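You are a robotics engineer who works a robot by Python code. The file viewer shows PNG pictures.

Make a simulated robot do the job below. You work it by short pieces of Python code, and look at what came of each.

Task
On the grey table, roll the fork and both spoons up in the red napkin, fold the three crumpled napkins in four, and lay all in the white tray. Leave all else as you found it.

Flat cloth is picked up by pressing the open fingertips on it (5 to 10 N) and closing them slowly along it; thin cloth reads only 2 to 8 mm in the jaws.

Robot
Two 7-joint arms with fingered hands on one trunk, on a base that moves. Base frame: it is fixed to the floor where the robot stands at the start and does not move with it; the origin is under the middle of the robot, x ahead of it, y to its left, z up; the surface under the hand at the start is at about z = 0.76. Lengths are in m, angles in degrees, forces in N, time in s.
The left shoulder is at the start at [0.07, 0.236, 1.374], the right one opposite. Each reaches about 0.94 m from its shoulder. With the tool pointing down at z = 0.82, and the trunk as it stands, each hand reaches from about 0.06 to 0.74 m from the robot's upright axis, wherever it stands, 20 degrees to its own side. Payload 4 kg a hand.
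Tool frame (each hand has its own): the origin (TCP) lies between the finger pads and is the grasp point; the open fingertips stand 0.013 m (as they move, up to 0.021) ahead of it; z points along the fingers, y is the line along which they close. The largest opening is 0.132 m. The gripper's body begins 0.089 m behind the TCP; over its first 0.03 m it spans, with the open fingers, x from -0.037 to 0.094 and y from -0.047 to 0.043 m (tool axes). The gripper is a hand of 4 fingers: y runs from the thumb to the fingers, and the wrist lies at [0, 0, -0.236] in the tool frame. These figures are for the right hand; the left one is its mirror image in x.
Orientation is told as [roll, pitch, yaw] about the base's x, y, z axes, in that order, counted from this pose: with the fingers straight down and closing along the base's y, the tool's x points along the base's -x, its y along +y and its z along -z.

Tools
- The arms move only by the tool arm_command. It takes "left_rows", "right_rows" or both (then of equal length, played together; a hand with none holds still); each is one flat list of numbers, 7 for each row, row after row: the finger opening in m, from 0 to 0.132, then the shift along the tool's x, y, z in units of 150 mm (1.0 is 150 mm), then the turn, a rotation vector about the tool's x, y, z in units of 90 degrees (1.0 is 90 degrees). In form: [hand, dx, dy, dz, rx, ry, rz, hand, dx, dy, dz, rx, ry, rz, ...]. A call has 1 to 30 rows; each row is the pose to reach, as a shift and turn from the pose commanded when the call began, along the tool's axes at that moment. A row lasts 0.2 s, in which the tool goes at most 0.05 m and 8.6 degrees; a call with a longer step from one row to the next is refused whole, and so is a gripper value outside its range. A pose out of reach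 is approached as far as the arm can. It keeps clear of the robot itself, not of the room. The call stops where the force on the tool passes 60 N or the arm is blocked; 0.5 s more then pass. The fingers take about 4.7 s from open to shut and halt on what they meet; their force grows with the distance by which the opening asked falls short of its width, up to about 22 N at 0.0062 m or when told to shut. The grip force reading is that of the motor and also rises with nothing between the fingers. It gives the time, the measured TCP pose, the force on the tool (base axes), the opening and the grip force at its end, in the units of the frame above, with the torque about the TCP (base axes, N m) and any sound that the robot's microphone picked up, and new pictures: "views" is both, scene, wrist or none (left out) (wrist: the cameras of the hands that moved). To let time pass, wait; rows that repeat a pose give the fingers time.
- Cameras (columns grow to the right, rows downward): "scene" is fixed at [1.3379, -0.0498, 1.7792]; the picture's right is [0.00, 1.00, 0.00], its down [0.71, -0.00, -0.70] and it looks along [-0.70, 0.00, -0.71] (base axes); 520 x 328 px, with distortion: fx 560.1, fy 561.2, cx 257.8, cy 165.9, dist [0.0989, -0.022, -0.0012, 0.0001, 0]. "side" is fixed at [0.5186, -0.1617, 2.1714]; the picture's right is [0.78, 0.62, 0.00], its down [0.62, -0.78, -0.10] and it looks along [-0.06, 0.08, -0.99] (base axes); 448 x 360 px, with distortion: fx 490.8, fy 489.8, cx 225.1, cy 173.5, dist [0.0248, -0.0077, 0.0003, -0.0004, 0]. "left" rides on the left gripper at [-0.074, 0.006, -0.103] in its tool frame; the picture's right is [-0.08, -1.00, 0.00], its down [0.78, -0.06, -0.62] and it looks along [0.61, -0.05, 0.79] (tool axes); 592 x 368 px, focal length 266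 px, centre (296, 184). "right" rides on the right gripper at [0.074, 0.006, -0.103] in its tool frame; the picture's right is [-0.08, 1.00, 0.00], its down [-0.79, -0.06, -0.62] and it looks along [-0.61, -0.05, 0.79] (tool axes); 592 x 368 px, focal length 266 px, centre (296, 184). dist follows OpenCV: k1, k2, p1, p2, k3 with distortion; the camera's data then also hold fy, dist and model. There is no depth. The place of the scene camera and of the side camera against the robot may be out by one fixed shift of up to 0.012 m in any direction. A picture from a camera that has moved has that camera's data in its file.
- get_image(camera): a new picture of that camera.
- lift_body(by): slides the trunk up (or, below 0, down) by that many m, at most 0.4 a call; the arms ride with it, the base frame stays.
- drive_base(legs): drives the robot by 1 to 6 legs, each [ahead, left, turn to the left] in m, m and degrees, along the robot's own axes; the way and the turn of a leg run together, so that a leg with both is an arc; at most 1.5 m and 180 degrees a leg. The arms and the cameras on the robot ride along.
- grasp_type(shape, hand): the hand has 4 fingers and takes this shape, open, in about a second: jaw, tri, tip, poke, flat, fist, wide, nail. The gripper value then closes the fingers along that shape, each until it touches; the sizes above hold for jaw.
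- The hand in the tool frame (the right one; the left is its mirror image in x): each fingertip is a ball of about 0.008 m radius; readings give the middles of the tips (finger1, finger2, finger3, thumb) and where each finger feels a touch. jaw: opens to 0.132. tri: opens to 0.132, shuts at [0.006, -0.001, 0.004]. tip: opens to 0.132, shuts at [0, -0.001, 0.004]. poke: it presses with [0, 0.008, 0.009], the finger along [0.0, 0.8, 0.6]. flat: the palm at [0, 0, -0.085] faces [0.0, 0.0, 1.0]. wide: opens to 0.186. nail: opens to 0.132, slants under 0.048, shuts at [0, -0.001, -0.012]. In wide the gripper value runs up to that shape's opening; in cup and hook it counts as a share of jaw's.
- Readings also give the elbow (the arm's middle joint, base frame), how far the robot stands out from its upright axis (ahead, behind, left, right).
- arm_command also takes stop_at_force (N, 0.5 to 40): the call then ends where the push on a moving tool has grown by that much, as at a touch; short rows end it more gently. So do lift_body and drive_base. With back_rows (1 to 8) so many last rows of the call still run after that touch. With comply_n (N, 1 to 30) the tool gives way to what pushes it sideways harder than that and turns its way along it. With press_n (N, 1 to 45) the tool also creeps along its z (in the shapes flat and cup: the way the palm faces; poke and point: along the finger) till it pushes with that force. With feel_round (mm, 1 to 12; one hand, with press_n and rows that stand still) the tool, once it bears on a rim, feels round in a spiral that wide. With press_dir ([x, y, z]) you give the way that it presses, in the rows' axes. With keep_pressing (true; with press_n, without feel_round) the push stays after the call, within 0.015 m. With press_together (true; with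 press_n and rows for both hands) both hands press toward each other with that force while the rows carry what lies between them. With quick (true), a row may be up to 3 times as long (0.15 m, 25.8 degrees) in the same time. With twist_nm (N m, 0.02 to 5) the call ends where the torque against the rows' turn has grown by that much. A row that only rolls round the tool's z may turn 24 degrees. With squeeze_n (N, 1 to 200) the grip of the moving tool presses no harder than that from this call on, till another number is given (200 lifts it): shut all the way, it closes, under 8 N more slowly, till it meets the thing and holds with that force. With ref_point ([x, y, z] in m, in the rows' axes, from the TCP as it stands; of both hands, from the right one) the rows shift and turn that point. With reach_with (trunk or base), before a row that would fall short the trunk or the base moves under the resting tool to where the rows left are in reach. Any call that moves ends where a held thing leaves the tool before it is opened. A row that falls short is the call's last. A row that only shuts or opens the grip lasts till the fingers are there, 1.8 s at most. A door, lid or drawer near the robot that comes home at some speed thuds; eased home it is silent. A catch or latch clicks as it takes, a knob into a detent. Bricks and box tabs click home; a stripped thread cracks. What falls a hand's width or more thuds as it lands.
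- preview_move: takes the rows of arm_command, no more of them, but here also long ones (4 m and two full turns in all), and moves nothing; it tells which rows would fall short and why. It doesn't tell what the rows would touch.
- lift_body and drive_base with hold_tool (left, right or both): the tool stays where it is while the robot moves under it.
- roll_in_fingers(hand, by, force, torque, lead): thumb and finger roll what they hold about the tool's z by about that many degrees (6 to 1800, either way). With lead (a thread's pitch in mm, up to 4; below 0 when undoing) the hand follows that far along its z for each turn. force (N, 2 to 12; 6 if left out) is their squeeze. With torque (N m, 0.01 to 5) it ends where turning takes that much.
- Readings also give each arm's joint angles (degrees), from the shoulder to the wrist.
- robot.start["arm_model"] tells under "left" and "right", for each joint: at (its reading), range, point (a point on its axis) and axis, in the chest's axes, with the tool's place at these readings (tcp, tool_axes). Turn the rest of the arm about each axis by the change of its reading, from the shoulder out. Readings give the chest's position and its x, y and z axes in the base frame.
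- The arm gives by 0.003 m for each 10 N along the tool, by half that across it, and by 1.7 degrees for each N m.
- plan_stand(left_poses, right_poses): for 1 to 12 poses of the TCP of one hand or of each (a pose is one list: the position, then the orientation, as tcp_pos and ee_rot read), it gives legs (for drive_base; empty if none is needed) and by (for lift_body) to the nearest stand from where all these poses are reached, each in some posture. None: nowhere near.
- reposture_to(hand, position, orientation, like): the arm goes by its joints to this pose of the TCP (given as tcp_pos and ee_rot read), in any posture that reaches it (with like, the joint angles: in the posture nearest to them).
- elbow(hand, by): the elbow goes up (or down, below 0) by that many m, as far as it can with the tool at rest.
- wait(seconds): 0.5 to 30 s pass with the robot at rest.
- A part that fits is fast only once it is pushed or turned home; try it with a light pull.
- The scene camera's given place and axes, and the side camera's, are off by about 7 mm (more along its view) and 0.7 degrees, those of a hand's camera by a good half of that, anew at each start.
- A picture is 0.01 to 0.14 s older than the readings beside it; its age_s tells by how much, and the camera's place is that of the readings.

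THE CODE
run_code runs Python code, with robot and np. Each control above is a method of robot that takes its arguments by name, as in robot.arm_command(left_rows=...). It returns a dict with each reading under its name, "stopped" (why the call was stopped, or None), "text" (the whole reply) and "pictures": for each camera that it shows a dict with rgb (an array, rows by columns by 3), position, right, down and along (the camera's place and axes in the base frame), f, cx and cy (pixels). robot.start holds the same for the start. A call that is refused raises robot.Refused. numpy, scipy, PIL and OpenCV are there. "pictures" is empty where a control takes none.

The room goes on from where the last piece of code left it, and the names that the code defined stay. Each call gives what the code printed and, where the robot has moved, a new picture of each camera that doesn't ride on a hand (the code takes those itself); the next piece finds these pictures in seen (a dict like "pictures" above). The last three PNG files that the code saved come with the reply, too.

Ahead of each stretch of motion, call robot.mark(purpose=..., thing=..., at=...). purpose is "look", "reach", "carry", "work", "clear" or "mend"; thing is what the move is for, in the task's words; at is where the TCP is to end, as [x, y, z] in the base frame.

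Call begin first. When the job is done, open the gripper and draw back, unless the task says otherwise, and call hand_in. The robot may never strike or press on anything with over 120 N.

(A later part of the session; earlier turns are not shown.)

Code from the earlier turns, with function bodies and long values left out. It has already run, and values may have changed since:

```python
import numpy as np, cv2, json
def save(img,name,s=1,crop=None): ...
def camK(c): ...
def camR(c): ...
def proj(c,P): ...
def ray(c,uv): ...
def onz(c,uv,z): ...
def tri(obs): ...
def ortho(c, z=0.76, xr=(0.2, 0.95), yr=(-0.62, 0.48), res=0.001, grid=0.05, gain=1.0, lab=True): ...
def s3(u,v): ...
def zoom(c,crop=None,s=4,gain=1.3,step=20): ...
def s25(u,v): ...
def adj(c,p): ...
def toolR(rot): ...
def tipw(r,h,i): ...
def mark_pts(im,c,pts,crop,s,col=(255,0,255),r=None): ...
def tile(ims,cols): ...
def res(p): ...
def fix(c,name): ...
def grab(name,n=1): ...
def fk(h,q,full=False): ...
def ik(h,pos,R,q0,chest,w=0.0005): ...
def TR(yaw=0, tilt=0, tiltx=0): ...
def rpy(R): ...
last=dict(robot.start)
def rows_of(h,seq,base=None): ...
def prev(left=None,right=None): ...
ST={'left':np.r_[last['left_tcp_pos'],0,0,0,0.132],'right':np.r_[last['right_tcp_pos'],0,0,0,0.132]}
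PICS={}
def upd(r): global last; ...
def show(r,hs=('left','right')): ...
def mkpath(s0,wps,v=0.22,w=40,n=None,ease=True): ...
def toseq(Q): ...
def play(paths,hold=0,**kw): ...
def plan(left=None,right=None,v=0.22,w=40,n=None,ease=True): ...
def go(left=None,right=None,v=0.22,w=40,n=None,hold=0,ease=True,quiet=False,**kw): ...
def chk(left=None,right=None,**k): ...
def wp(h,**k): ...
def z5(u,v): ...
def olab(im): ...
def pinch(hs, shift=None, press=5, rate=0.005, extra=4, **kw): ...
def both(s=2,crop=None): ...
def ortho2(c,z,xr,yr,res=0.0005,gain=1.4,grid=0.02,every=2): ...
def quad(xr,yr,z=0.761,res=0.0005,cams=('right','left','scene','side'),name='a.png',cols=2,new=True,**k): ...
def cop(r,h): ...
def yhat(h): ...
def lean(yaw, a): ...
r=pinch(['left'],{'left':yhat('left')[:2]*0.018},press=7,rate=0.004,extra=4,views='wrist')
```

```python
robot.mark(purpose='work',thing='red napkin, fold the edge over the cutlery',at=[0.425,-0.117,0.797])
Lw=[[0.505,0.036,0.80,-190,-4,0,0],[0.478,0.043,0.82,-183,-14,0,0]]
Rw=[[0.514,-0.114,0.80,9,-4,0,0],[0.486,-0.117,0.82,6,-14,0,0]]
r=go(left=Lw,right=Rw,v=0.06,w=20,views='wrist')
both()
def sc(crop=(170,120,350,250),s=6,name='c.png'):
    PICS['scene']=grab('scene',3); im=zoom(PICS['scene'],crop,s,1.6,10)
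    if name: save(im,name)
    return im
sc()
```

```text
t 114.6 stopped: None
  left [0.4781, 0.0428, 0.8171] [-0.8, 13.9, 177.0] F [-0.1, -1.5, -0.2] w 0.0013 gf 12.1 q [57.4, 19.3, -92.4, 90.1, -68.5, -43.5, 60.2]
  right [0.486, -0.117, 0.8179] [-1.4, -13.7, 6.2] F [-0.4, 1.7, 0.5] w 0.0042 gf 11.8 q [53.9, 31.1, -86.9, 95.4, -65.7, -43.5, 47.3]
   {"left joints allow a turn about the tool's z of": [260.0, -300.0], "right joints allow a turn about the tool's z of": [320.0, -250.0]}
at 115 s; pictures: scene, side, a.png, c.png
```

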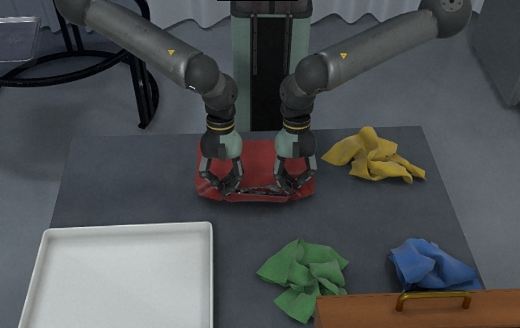

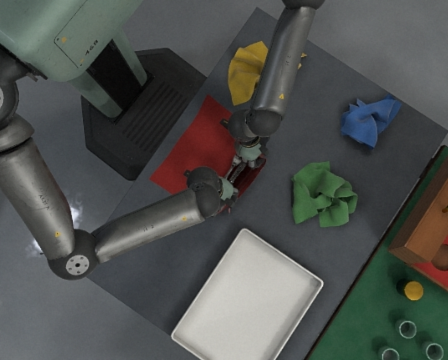

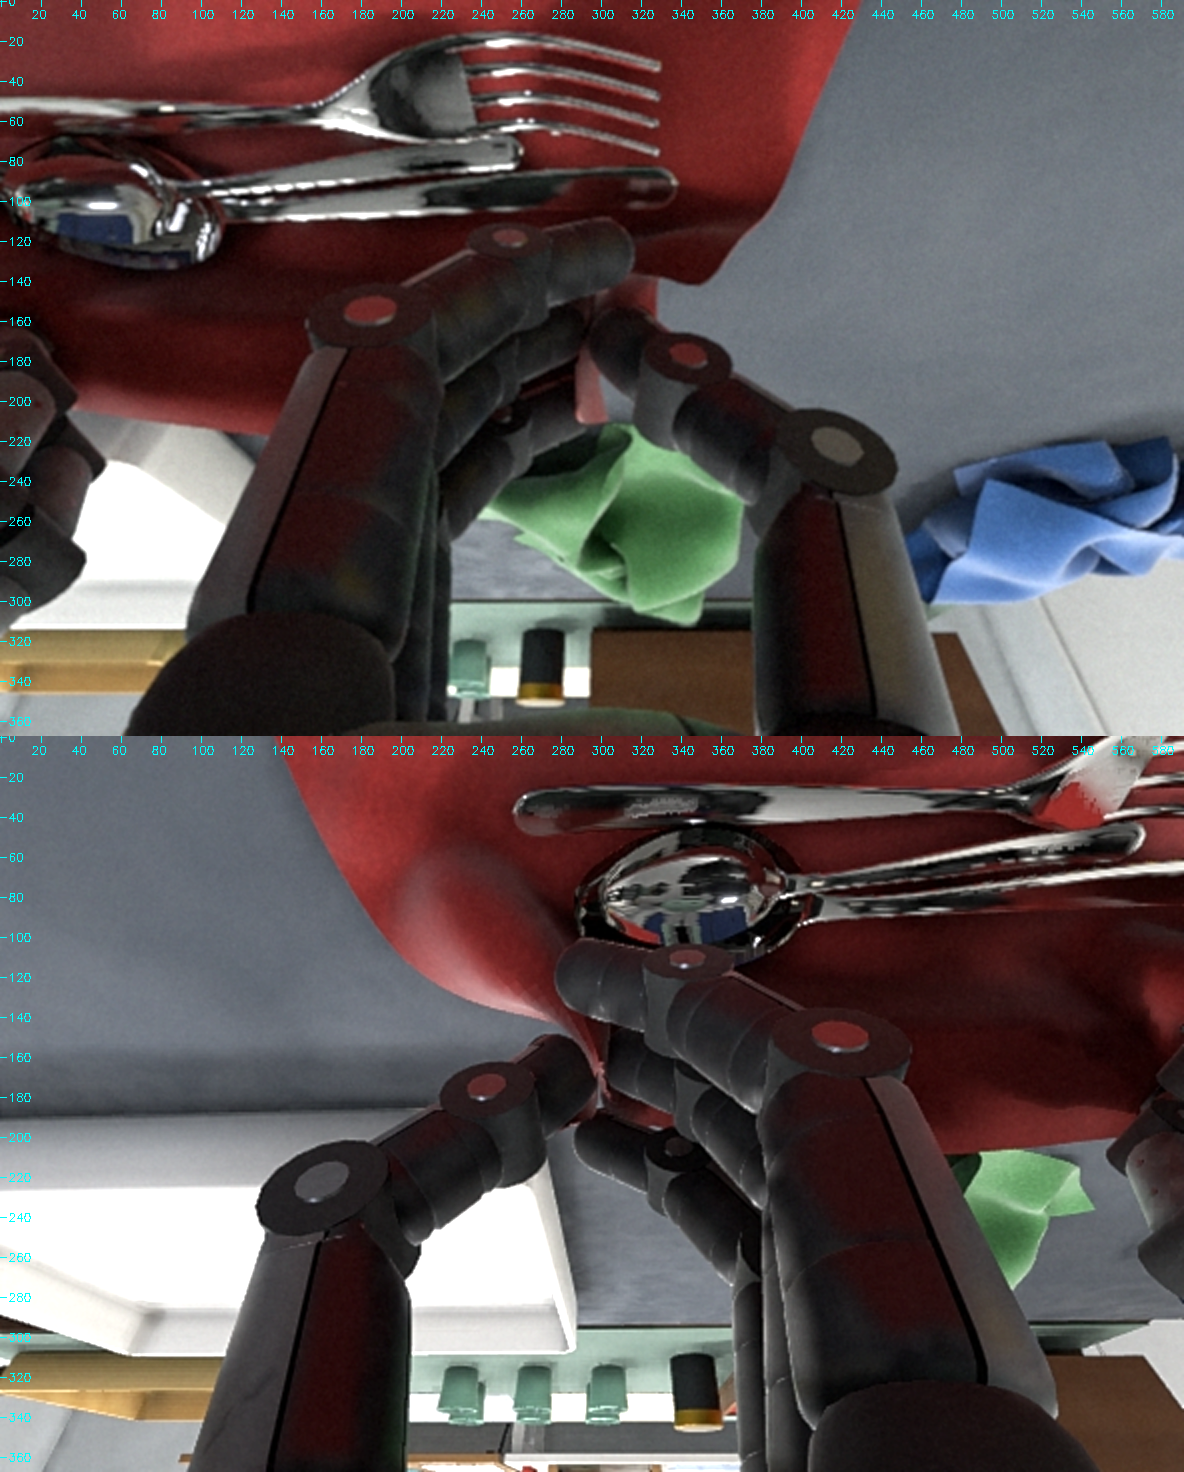

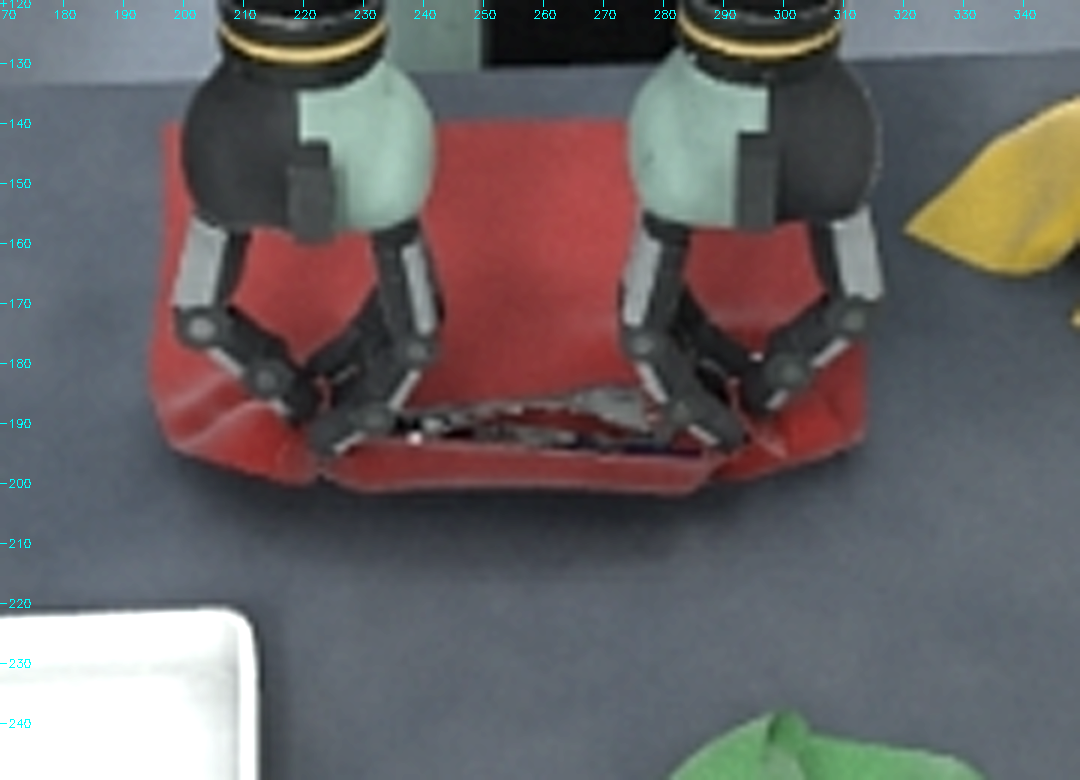

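```python
Lw=[[0.445,0.041,0.822,-180,-27,0,0],[0.412,0.040,0.803,-178,-40,0,0]]
Rw=[[0.453,-0.116,0.822,4,-27,0,0],[0.420,-0.116,0.803,3,-40,0,0]]
chk(Lw,Rw)
r=go(left=Lw,right=Rw,v=0.06,w=20,views='wrist')
both(); sc()
```

```text
6 rows: ['every row is in reach']
t 116.9 stopped: None
  left [0.4121, 0.0397, 0.803] [1.9, 40.2, -177.5] F [0.1, -1.5, 0.0] w 0.0 gf 11.7 q [58.6, 16.7, -121.7, 104.6, -37.1, -78.6, 69.0]
  right [0.42, -0.1161, 0.8027] [-2.6, -39.7, 4.1] F [-0.9, 1.5, 1.0] w 0.0035 gf 12.3 q [64.8, 27.6, -135.7, 111.0, 1.7, -74.5, 34.6]
   {"left joints allow a turn about the tool's z of": [300.0, -270.0], "right joints allow a turn about the tool's z of": [280.0, -270.0]}
at 117 s; pictures: scene, side, a.png, c.png
```

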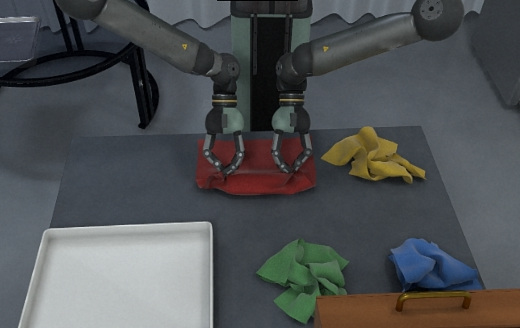

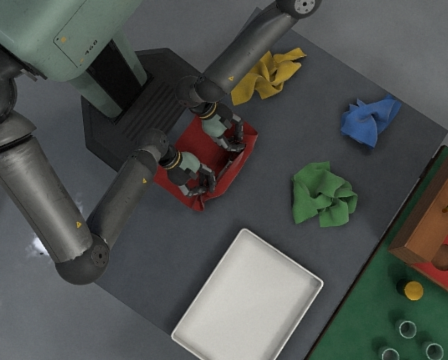

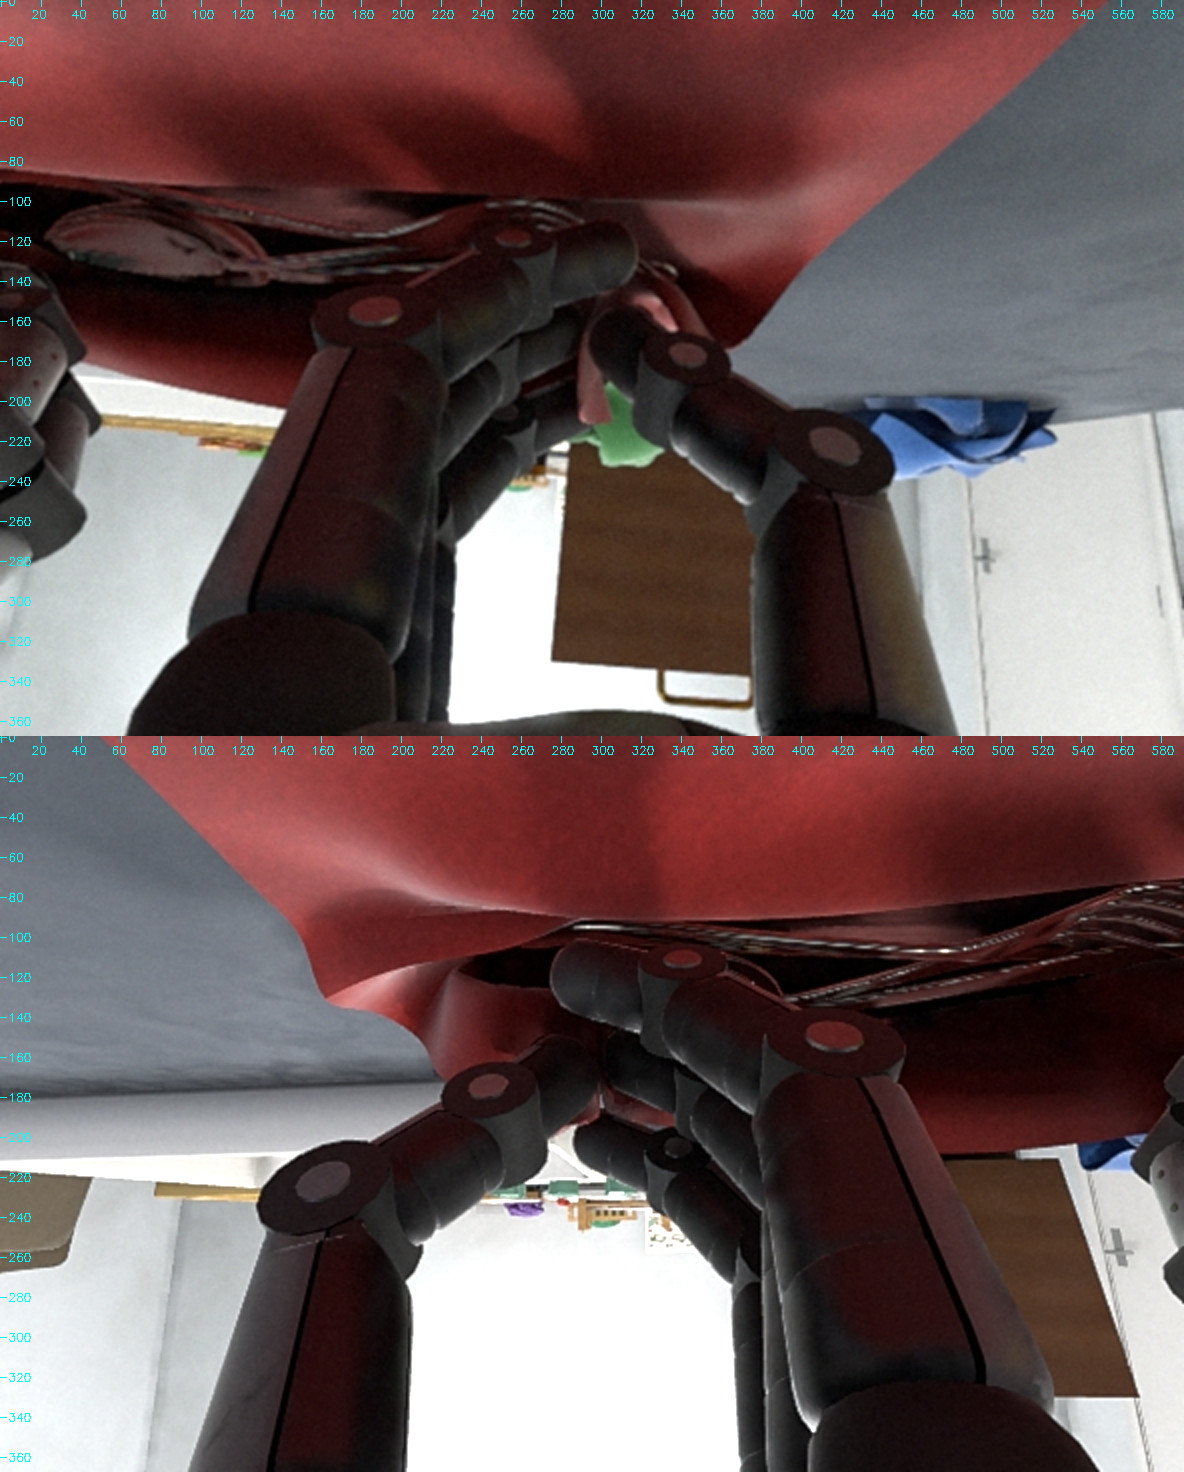

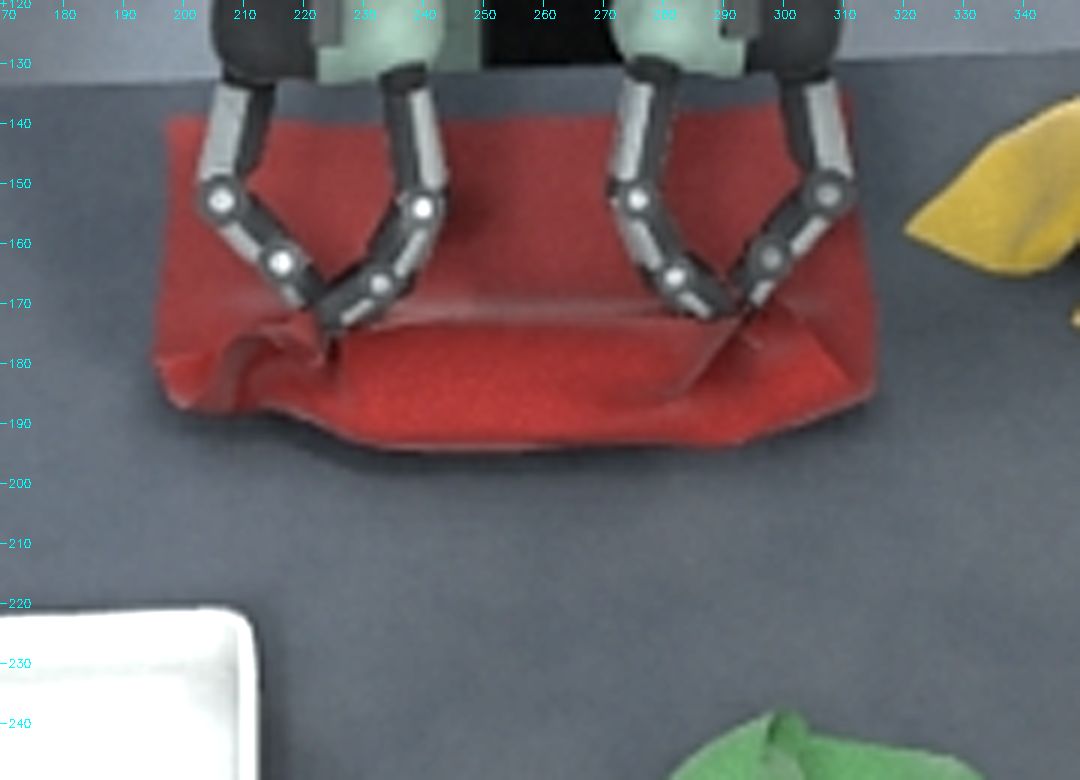

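```python
robot.mark(purpose='work',thing='red napkin, gather the cutlery in the fold',at=[0.48,-0.115,0.848])
Lw=[[0.44,0.039,0.826,-178,-34,0,0],[0.478,0.039,0.846,-178,-30,0,0]]
Rw=[[0.448,-0.115,0.826,3,-34,0,0],[0.486,-0.115,0.846,3,-30,0,0]]
r=go(left=Lw,right=Rw,v=0.04,w=20,views='wrist')
both(); sc()
```

```text
t 119.7 stopped: None
  left [0.478, 0.0389, 0.8458] [0.7, 30.2, -177.8] F [-0.6, -1.2, -0.6] w 0.0 gf 11.7 q [51.7, 22.6, -91.0, 101.4, -63.1, -66.4, 63.8]
  right [0.4856, -0.1154, 0.8464] [-1.6, -30.4, 3.4] F [-1.3, 0.9, 0.2] w 0.0 gf 12.5 q [47.2, 37.8, -87.0, 108.8, -46.3, -64.2, 38.0]
   {"left joints allow a turn about the tool's z of": [280.0, -290.0], "right joints allow a turn about the tool's z of": [290.0, -260.0]}
at 120 s; pictures: scene, side, a.png, c.png
```

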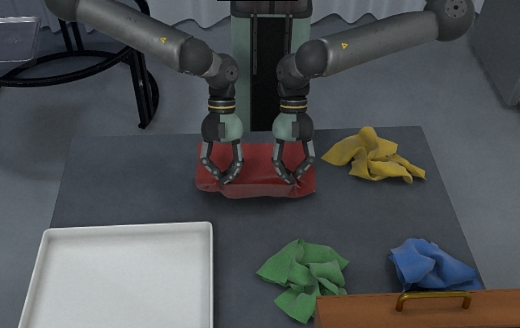

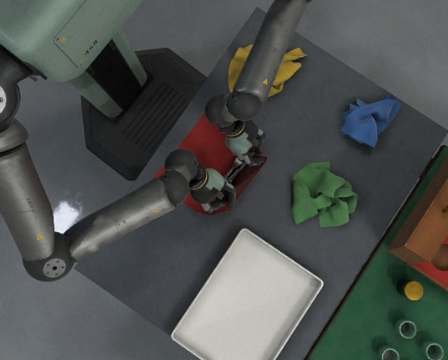

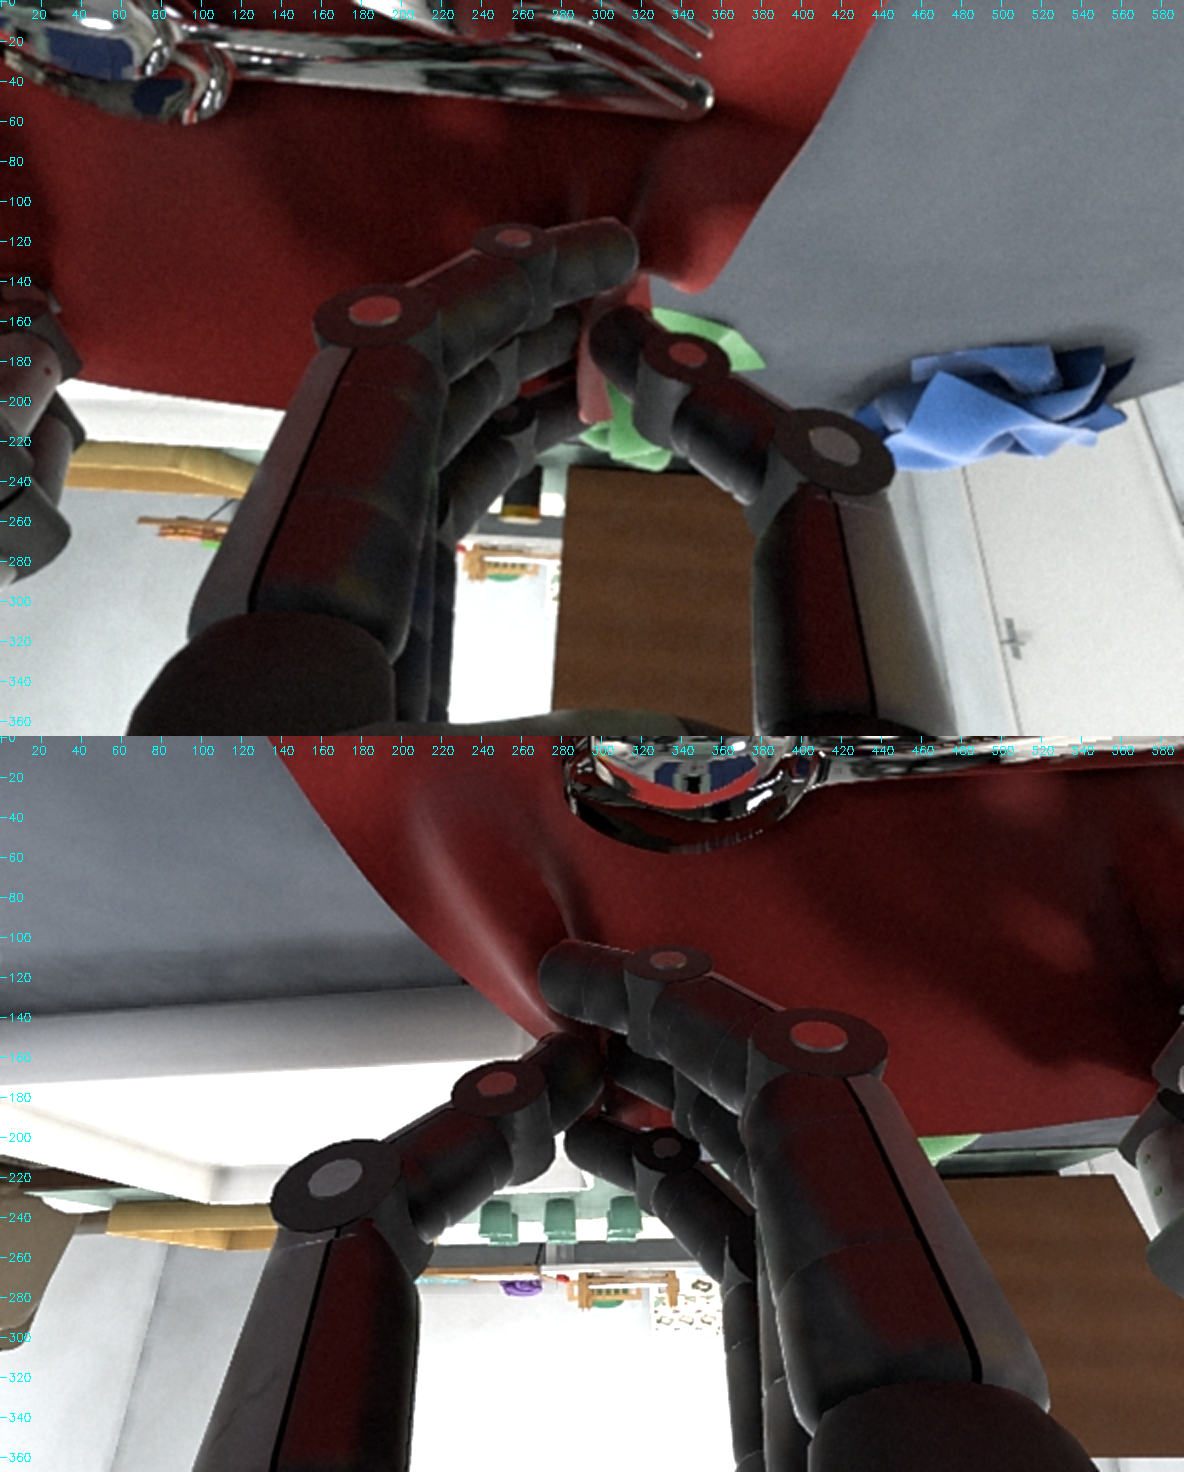

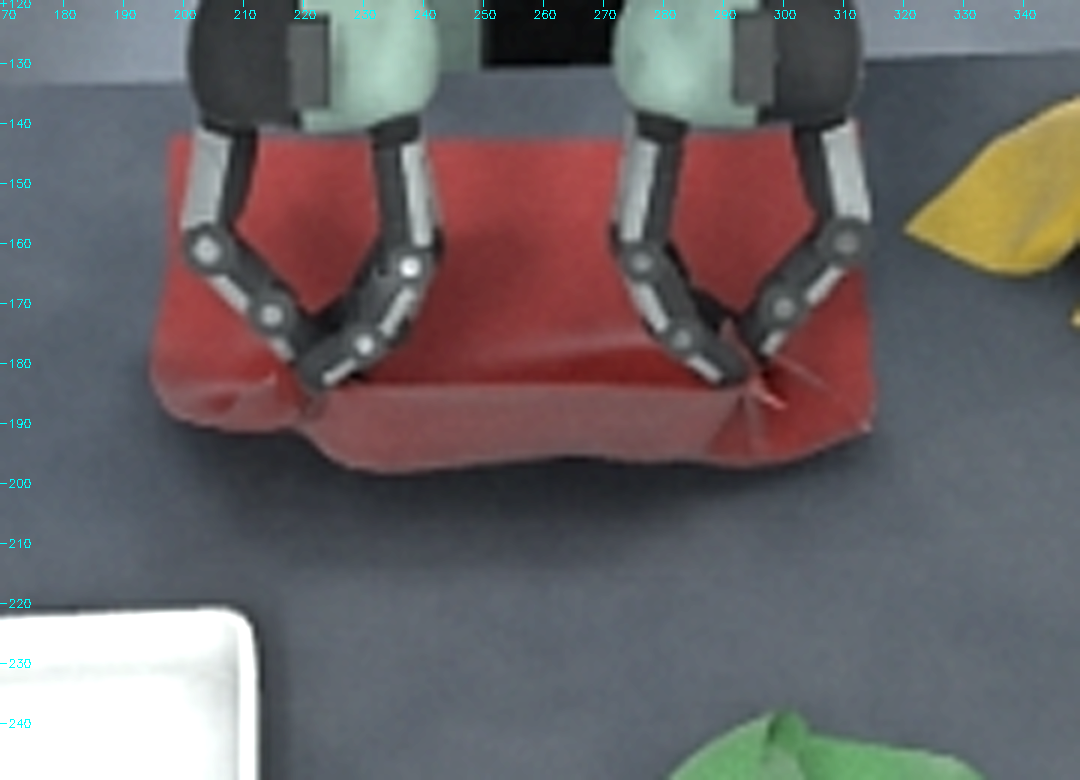

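```python
cL,cR=PICS['left'],PICS['right']
for z in(0.77,0.78,0.79):
    print(z,'L end',onz(cL,[(352,50),(355,18)],z).round(3).tolist(),'bowl',onz(cR,[(345,57)],z).round(3).tolist())
print('bowl back',tri([(cR,(345,57)),(cL,(55,55))]))
print('neck',tri([(cR,(410,20)),(cL,(120,24))]))
quad((0.24,0.56),(-0.24,0.16),z=0.775,res=0.0005)
```

```text
0.77 L end [[0.471, 0.066, 0.77], [0.452, 0.062, 0.77]] bowl [[0.489, -0.086, 0.77]]
0.78 L end [[0.462, 0.063, 0.78], [0.445, 0.059, 0.78]] bowl [[0.479, -0.088, 0.78]]
0.79 L end [[0.454, 0.06, 0.79], [0.438, 0.057, 0.79]] bowl [[0.47, -0.09, 0.79]]
bowl back (array([ 0.47476234, -0.08938428,  0.78936781]), [0.003092320489274339, 0.003092320489274195])
neck (array([ 0.46585805, -0.0570074 ,  0.77414713]), [0.0020893791549561917, 0.0020893791549560395])
at 120 s; pictures: a.png
```

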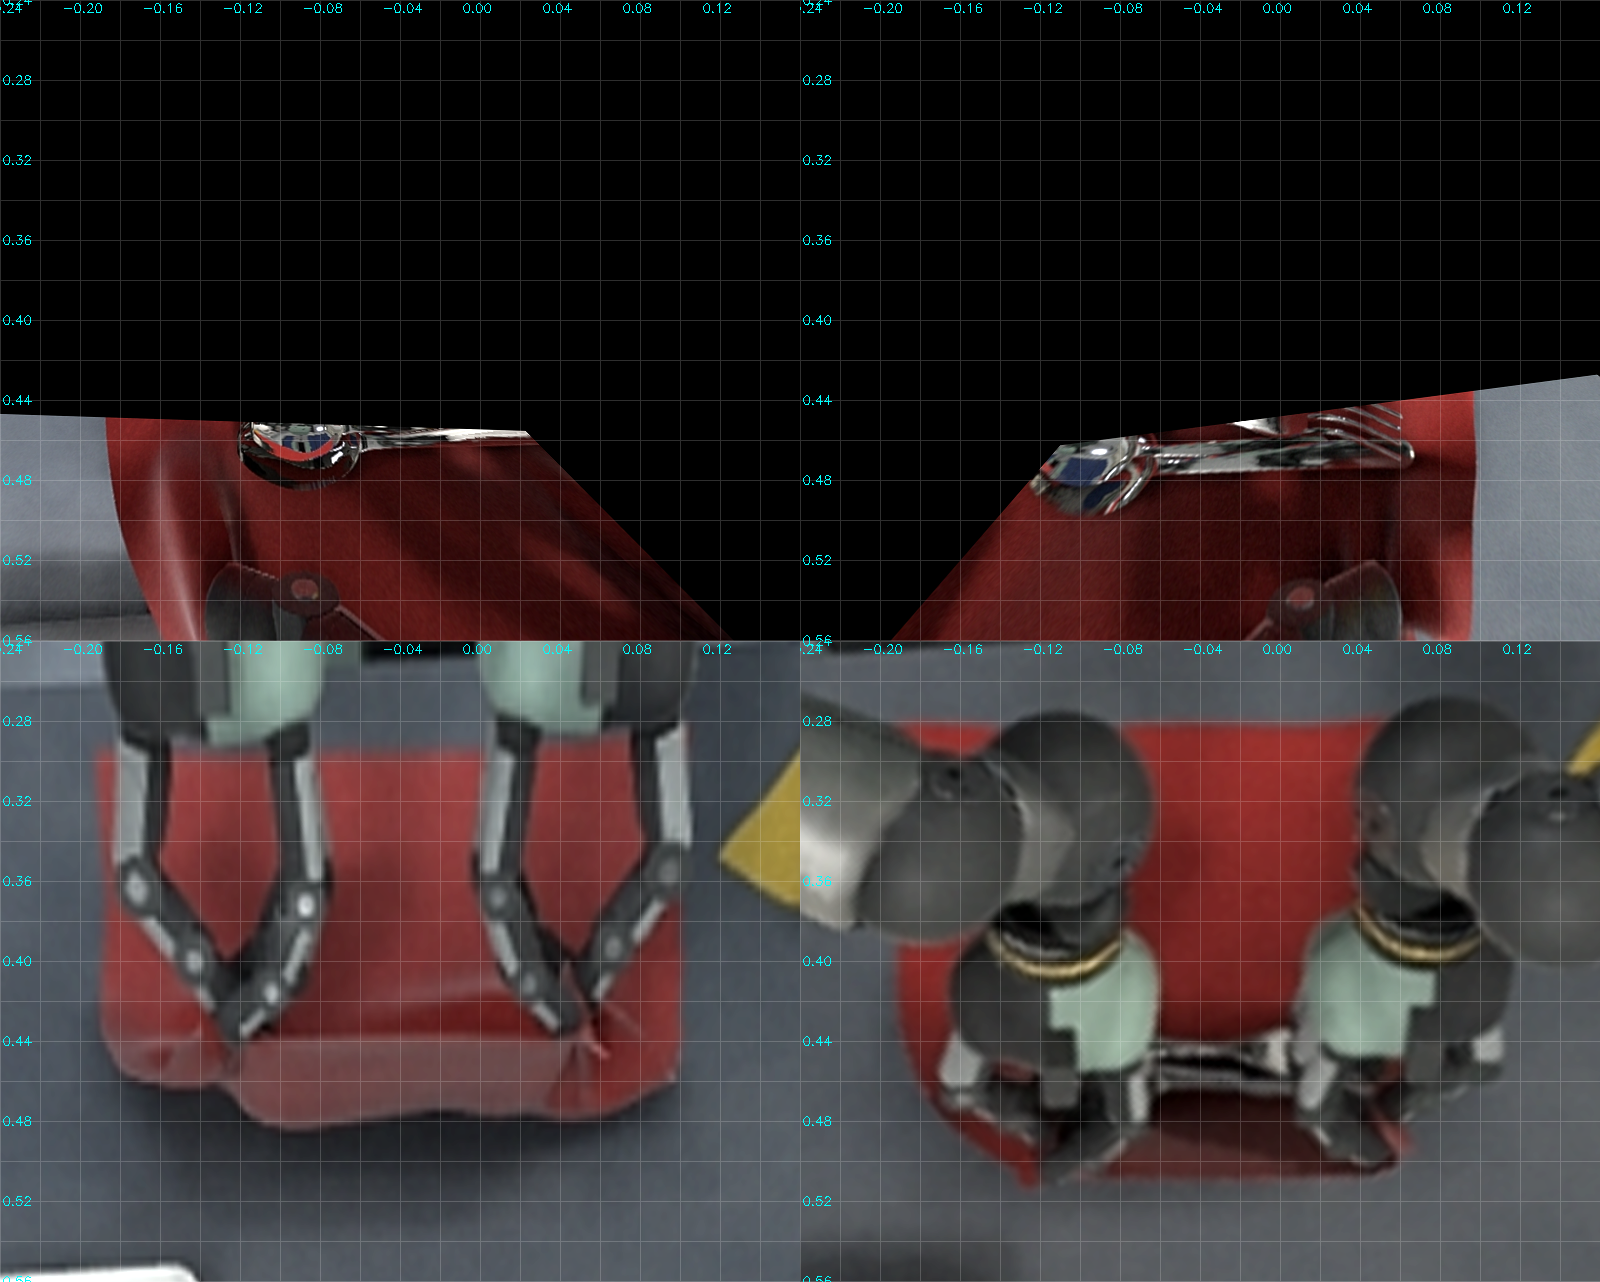

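```python
robot.mark(purpose='work',thing='red napkin, lay the flap over the cutlery',at=[0.414,-0.115,0.796])
Lw=[[0.44,0.039,0.836,-178,-35,0,0],[0.415,0.039,0.815,-178,-40,0,0],[0.403,0.039,0.796,-178,-42,0,0]]
Rw=[[0.45,-0.115,0.836,3,-35,0,0],[0.426,-0.115,0.815,3,-40,0,0],[0.414,-0.115,0.796,3,-42,0,0]]
r=go(left=Lw,right=Rw,v=0.05,w=20,views='wrist'); a=sc(name=None,crop=(170,130,350,215))
robot.mark(purpose='clear',thing='red napkin',at=[0.41,-0.125,0.85])
r=go(left=[wp('left',g=0.03,dy=0.006)],right=[wp('right',g=0.03,dy=-0.006)],n=6,quiet=True); b=sc(name=None,crop=(170,130,350,215))
r=go(left=[wp('left',g=0.05,dx=-0.012,z=0.82),[0.40,0.05,0.85,-215,-20,0,0.06]],right=[wp('right',g=0.05,dx=-0.012,z=0.82),[0.41,-0.125,0.85,40,-20,0,0.06]],v=0.08,views='wrist')
both(); c_=sc(name=None,crop=(170,130,350,215)); save(np.vstack([a,b,c_]),'c.png')
```

```text
t 122.6 stopped: None
  left [0.4027, 0.0389, 0.796] [1.9, 41.3, -177.3] F [-0.1, -0.9, 0.0] w 0.0 gf 12.0 q [58.1, 15.3, -124.4, 104.0, -34.1, -80.5, 69.1]
  right [0.4141, -0.115, 0.7966] [-3.0, -41.8, 4.2] F [-0.9, 0.7, 0.5] w 0.0 gf 11.7 q [66.1, 23.2, -141.8, 109.8, 7.2, -76.9, 36.1]
   {"left joints allow a turn about the tool's z of": [300.0, -270.0], "right joints allow a turn about the tool's z of": [280.0, -270.0]}
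t 127.0 stopped: None
  left [0.3998, 0.05, 0.8501] [-11.7, 16.5, 143.5] F [-0.5, -0.3, -0.3] w 0.0594 gf 0.1 q [3.7, 8.8, -31.6, 108.8, -84.8, -91.3, -7.3]
  right [0.4105, -0.1247, 0.8492] [-13.2, -15.3, 41.4] F [-1.3, 0.5, 0.6] w 0.0589 gf 0.0 q [35.6, 35.6, -70.3, 114.1, -79.6, -63.6, 21.0]
   {"left joints allow a turn about the tool's z of": [160.0, -300.0], "right joints allow a turn about the tool's z of": [160.0, -230.0]}
at 127 s; pictures: scene, side, a.png, c.png
```

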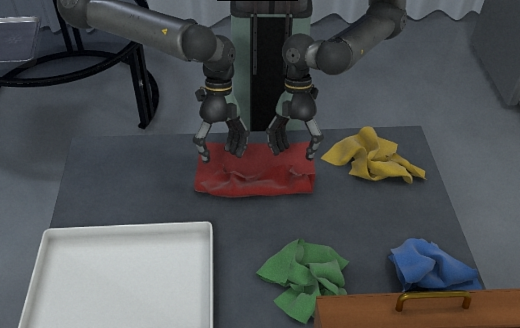

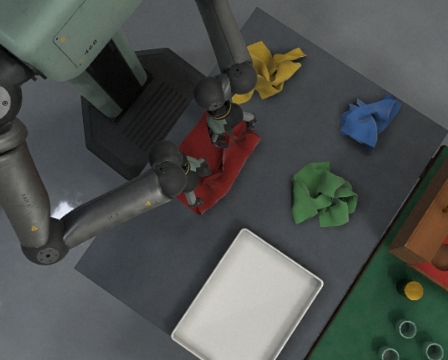

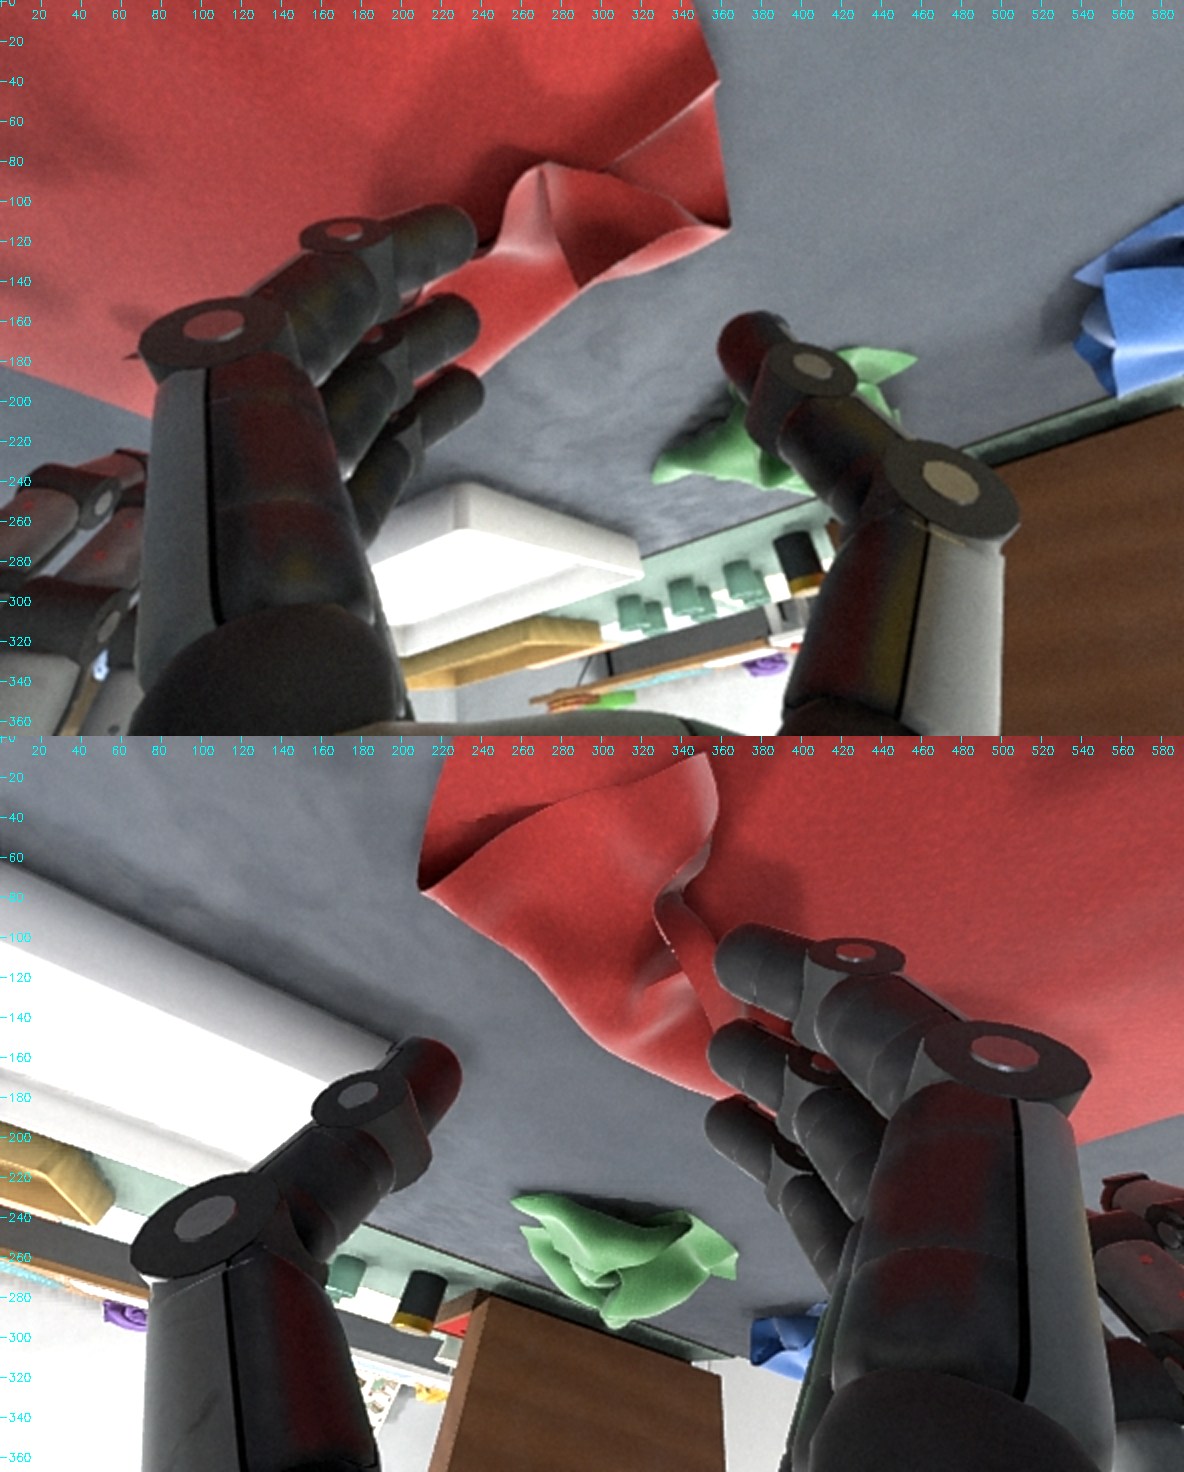

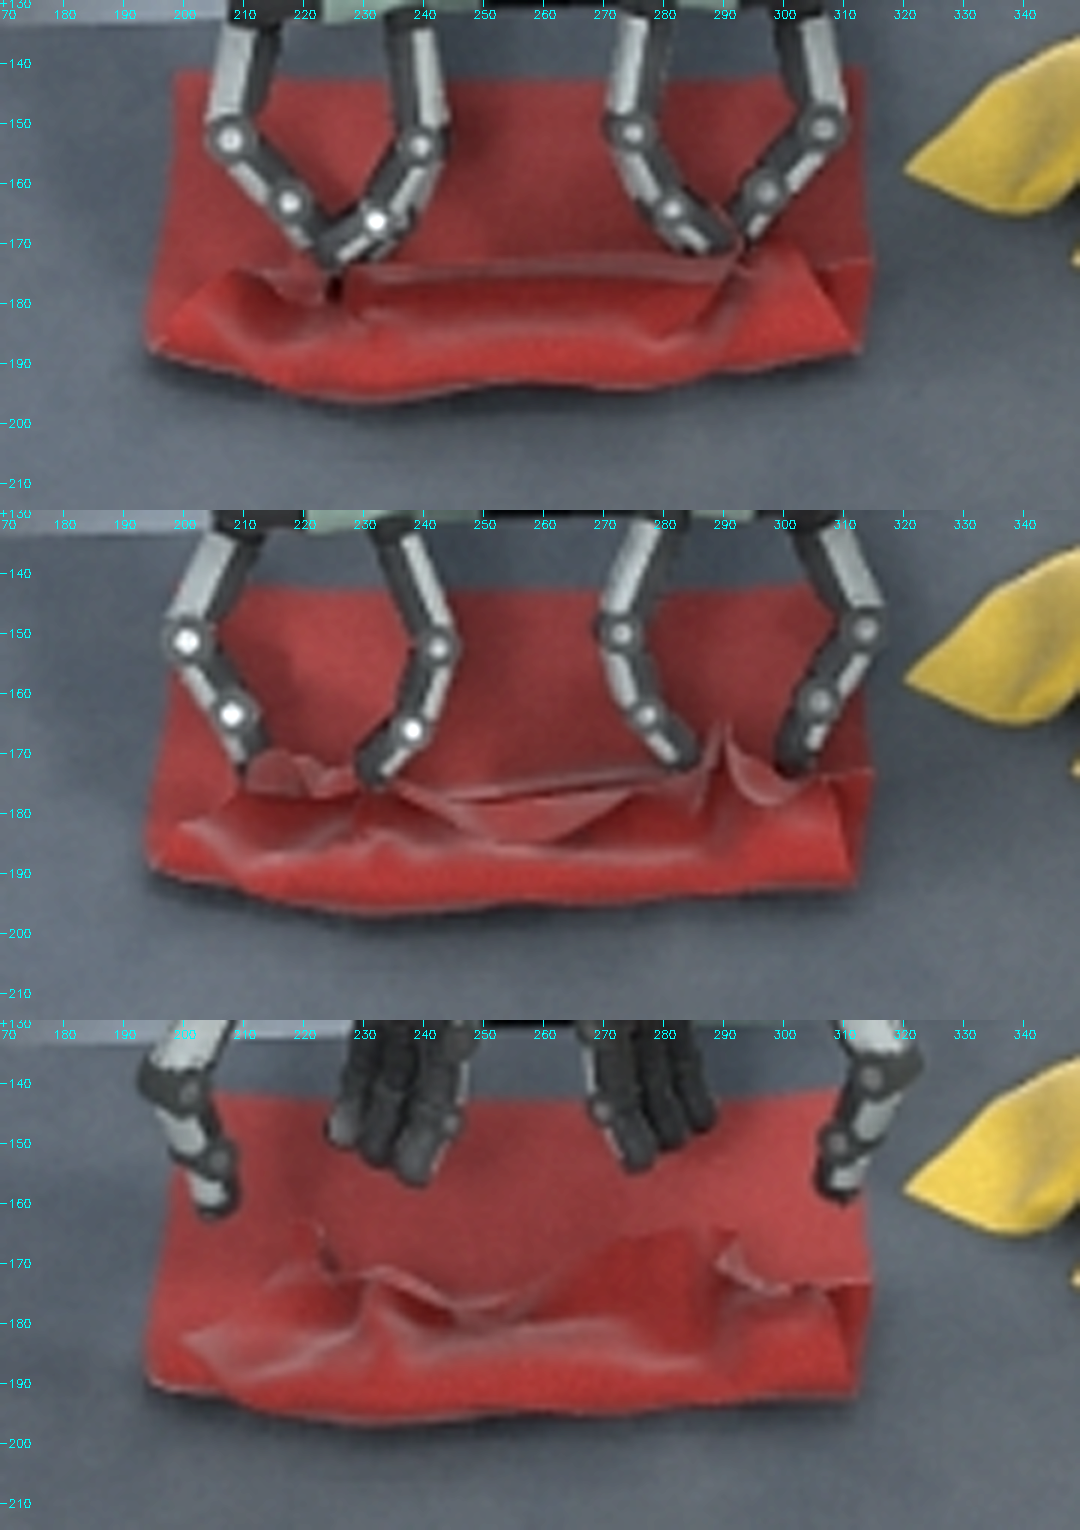

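```python
quad((0.22,0.52),(-0.24,0.16),z=0.761,res=0.0005)
Lw=[[0.33,0.072,0.83]+lean(-160,0)+[0.045],[0.312,0.07,0.78]+lean(-140,3)+[0.045]]
Rw=[[0.335,-0.15,0.83]+lean(-15,0)+[0.045],[0.315,-0.152,0.78]+lean(-40,3)+[0.045]]
chk(Lw+[[0.40,0.07,0.90,-150,10,0,0],[0.53,0.07,0.79,-160,20,0,0]],Rw+[[0.40,-0.15,0.90,-30,10,0,0],[0.53,-0.15,0.79,-20,20,0,0]])
print(last['left_elbow'],last['right_elbow'])
```

```text
21 rows: ['left hand would fall short: row 15, 16, 17, 18 (row 15: joint 6 at its end (1 is at the shoulder); short by 0.013 m and 1.0 degrees; another posture of the arm reaches the last pose; with reach_with the robot looks for a place from which the rows are in reach)']
[0.1191, 0.2729, 1.0312] [0.253, -0.4141, 1.1369]
at 127 s; pictures: scene, side, a.png
```

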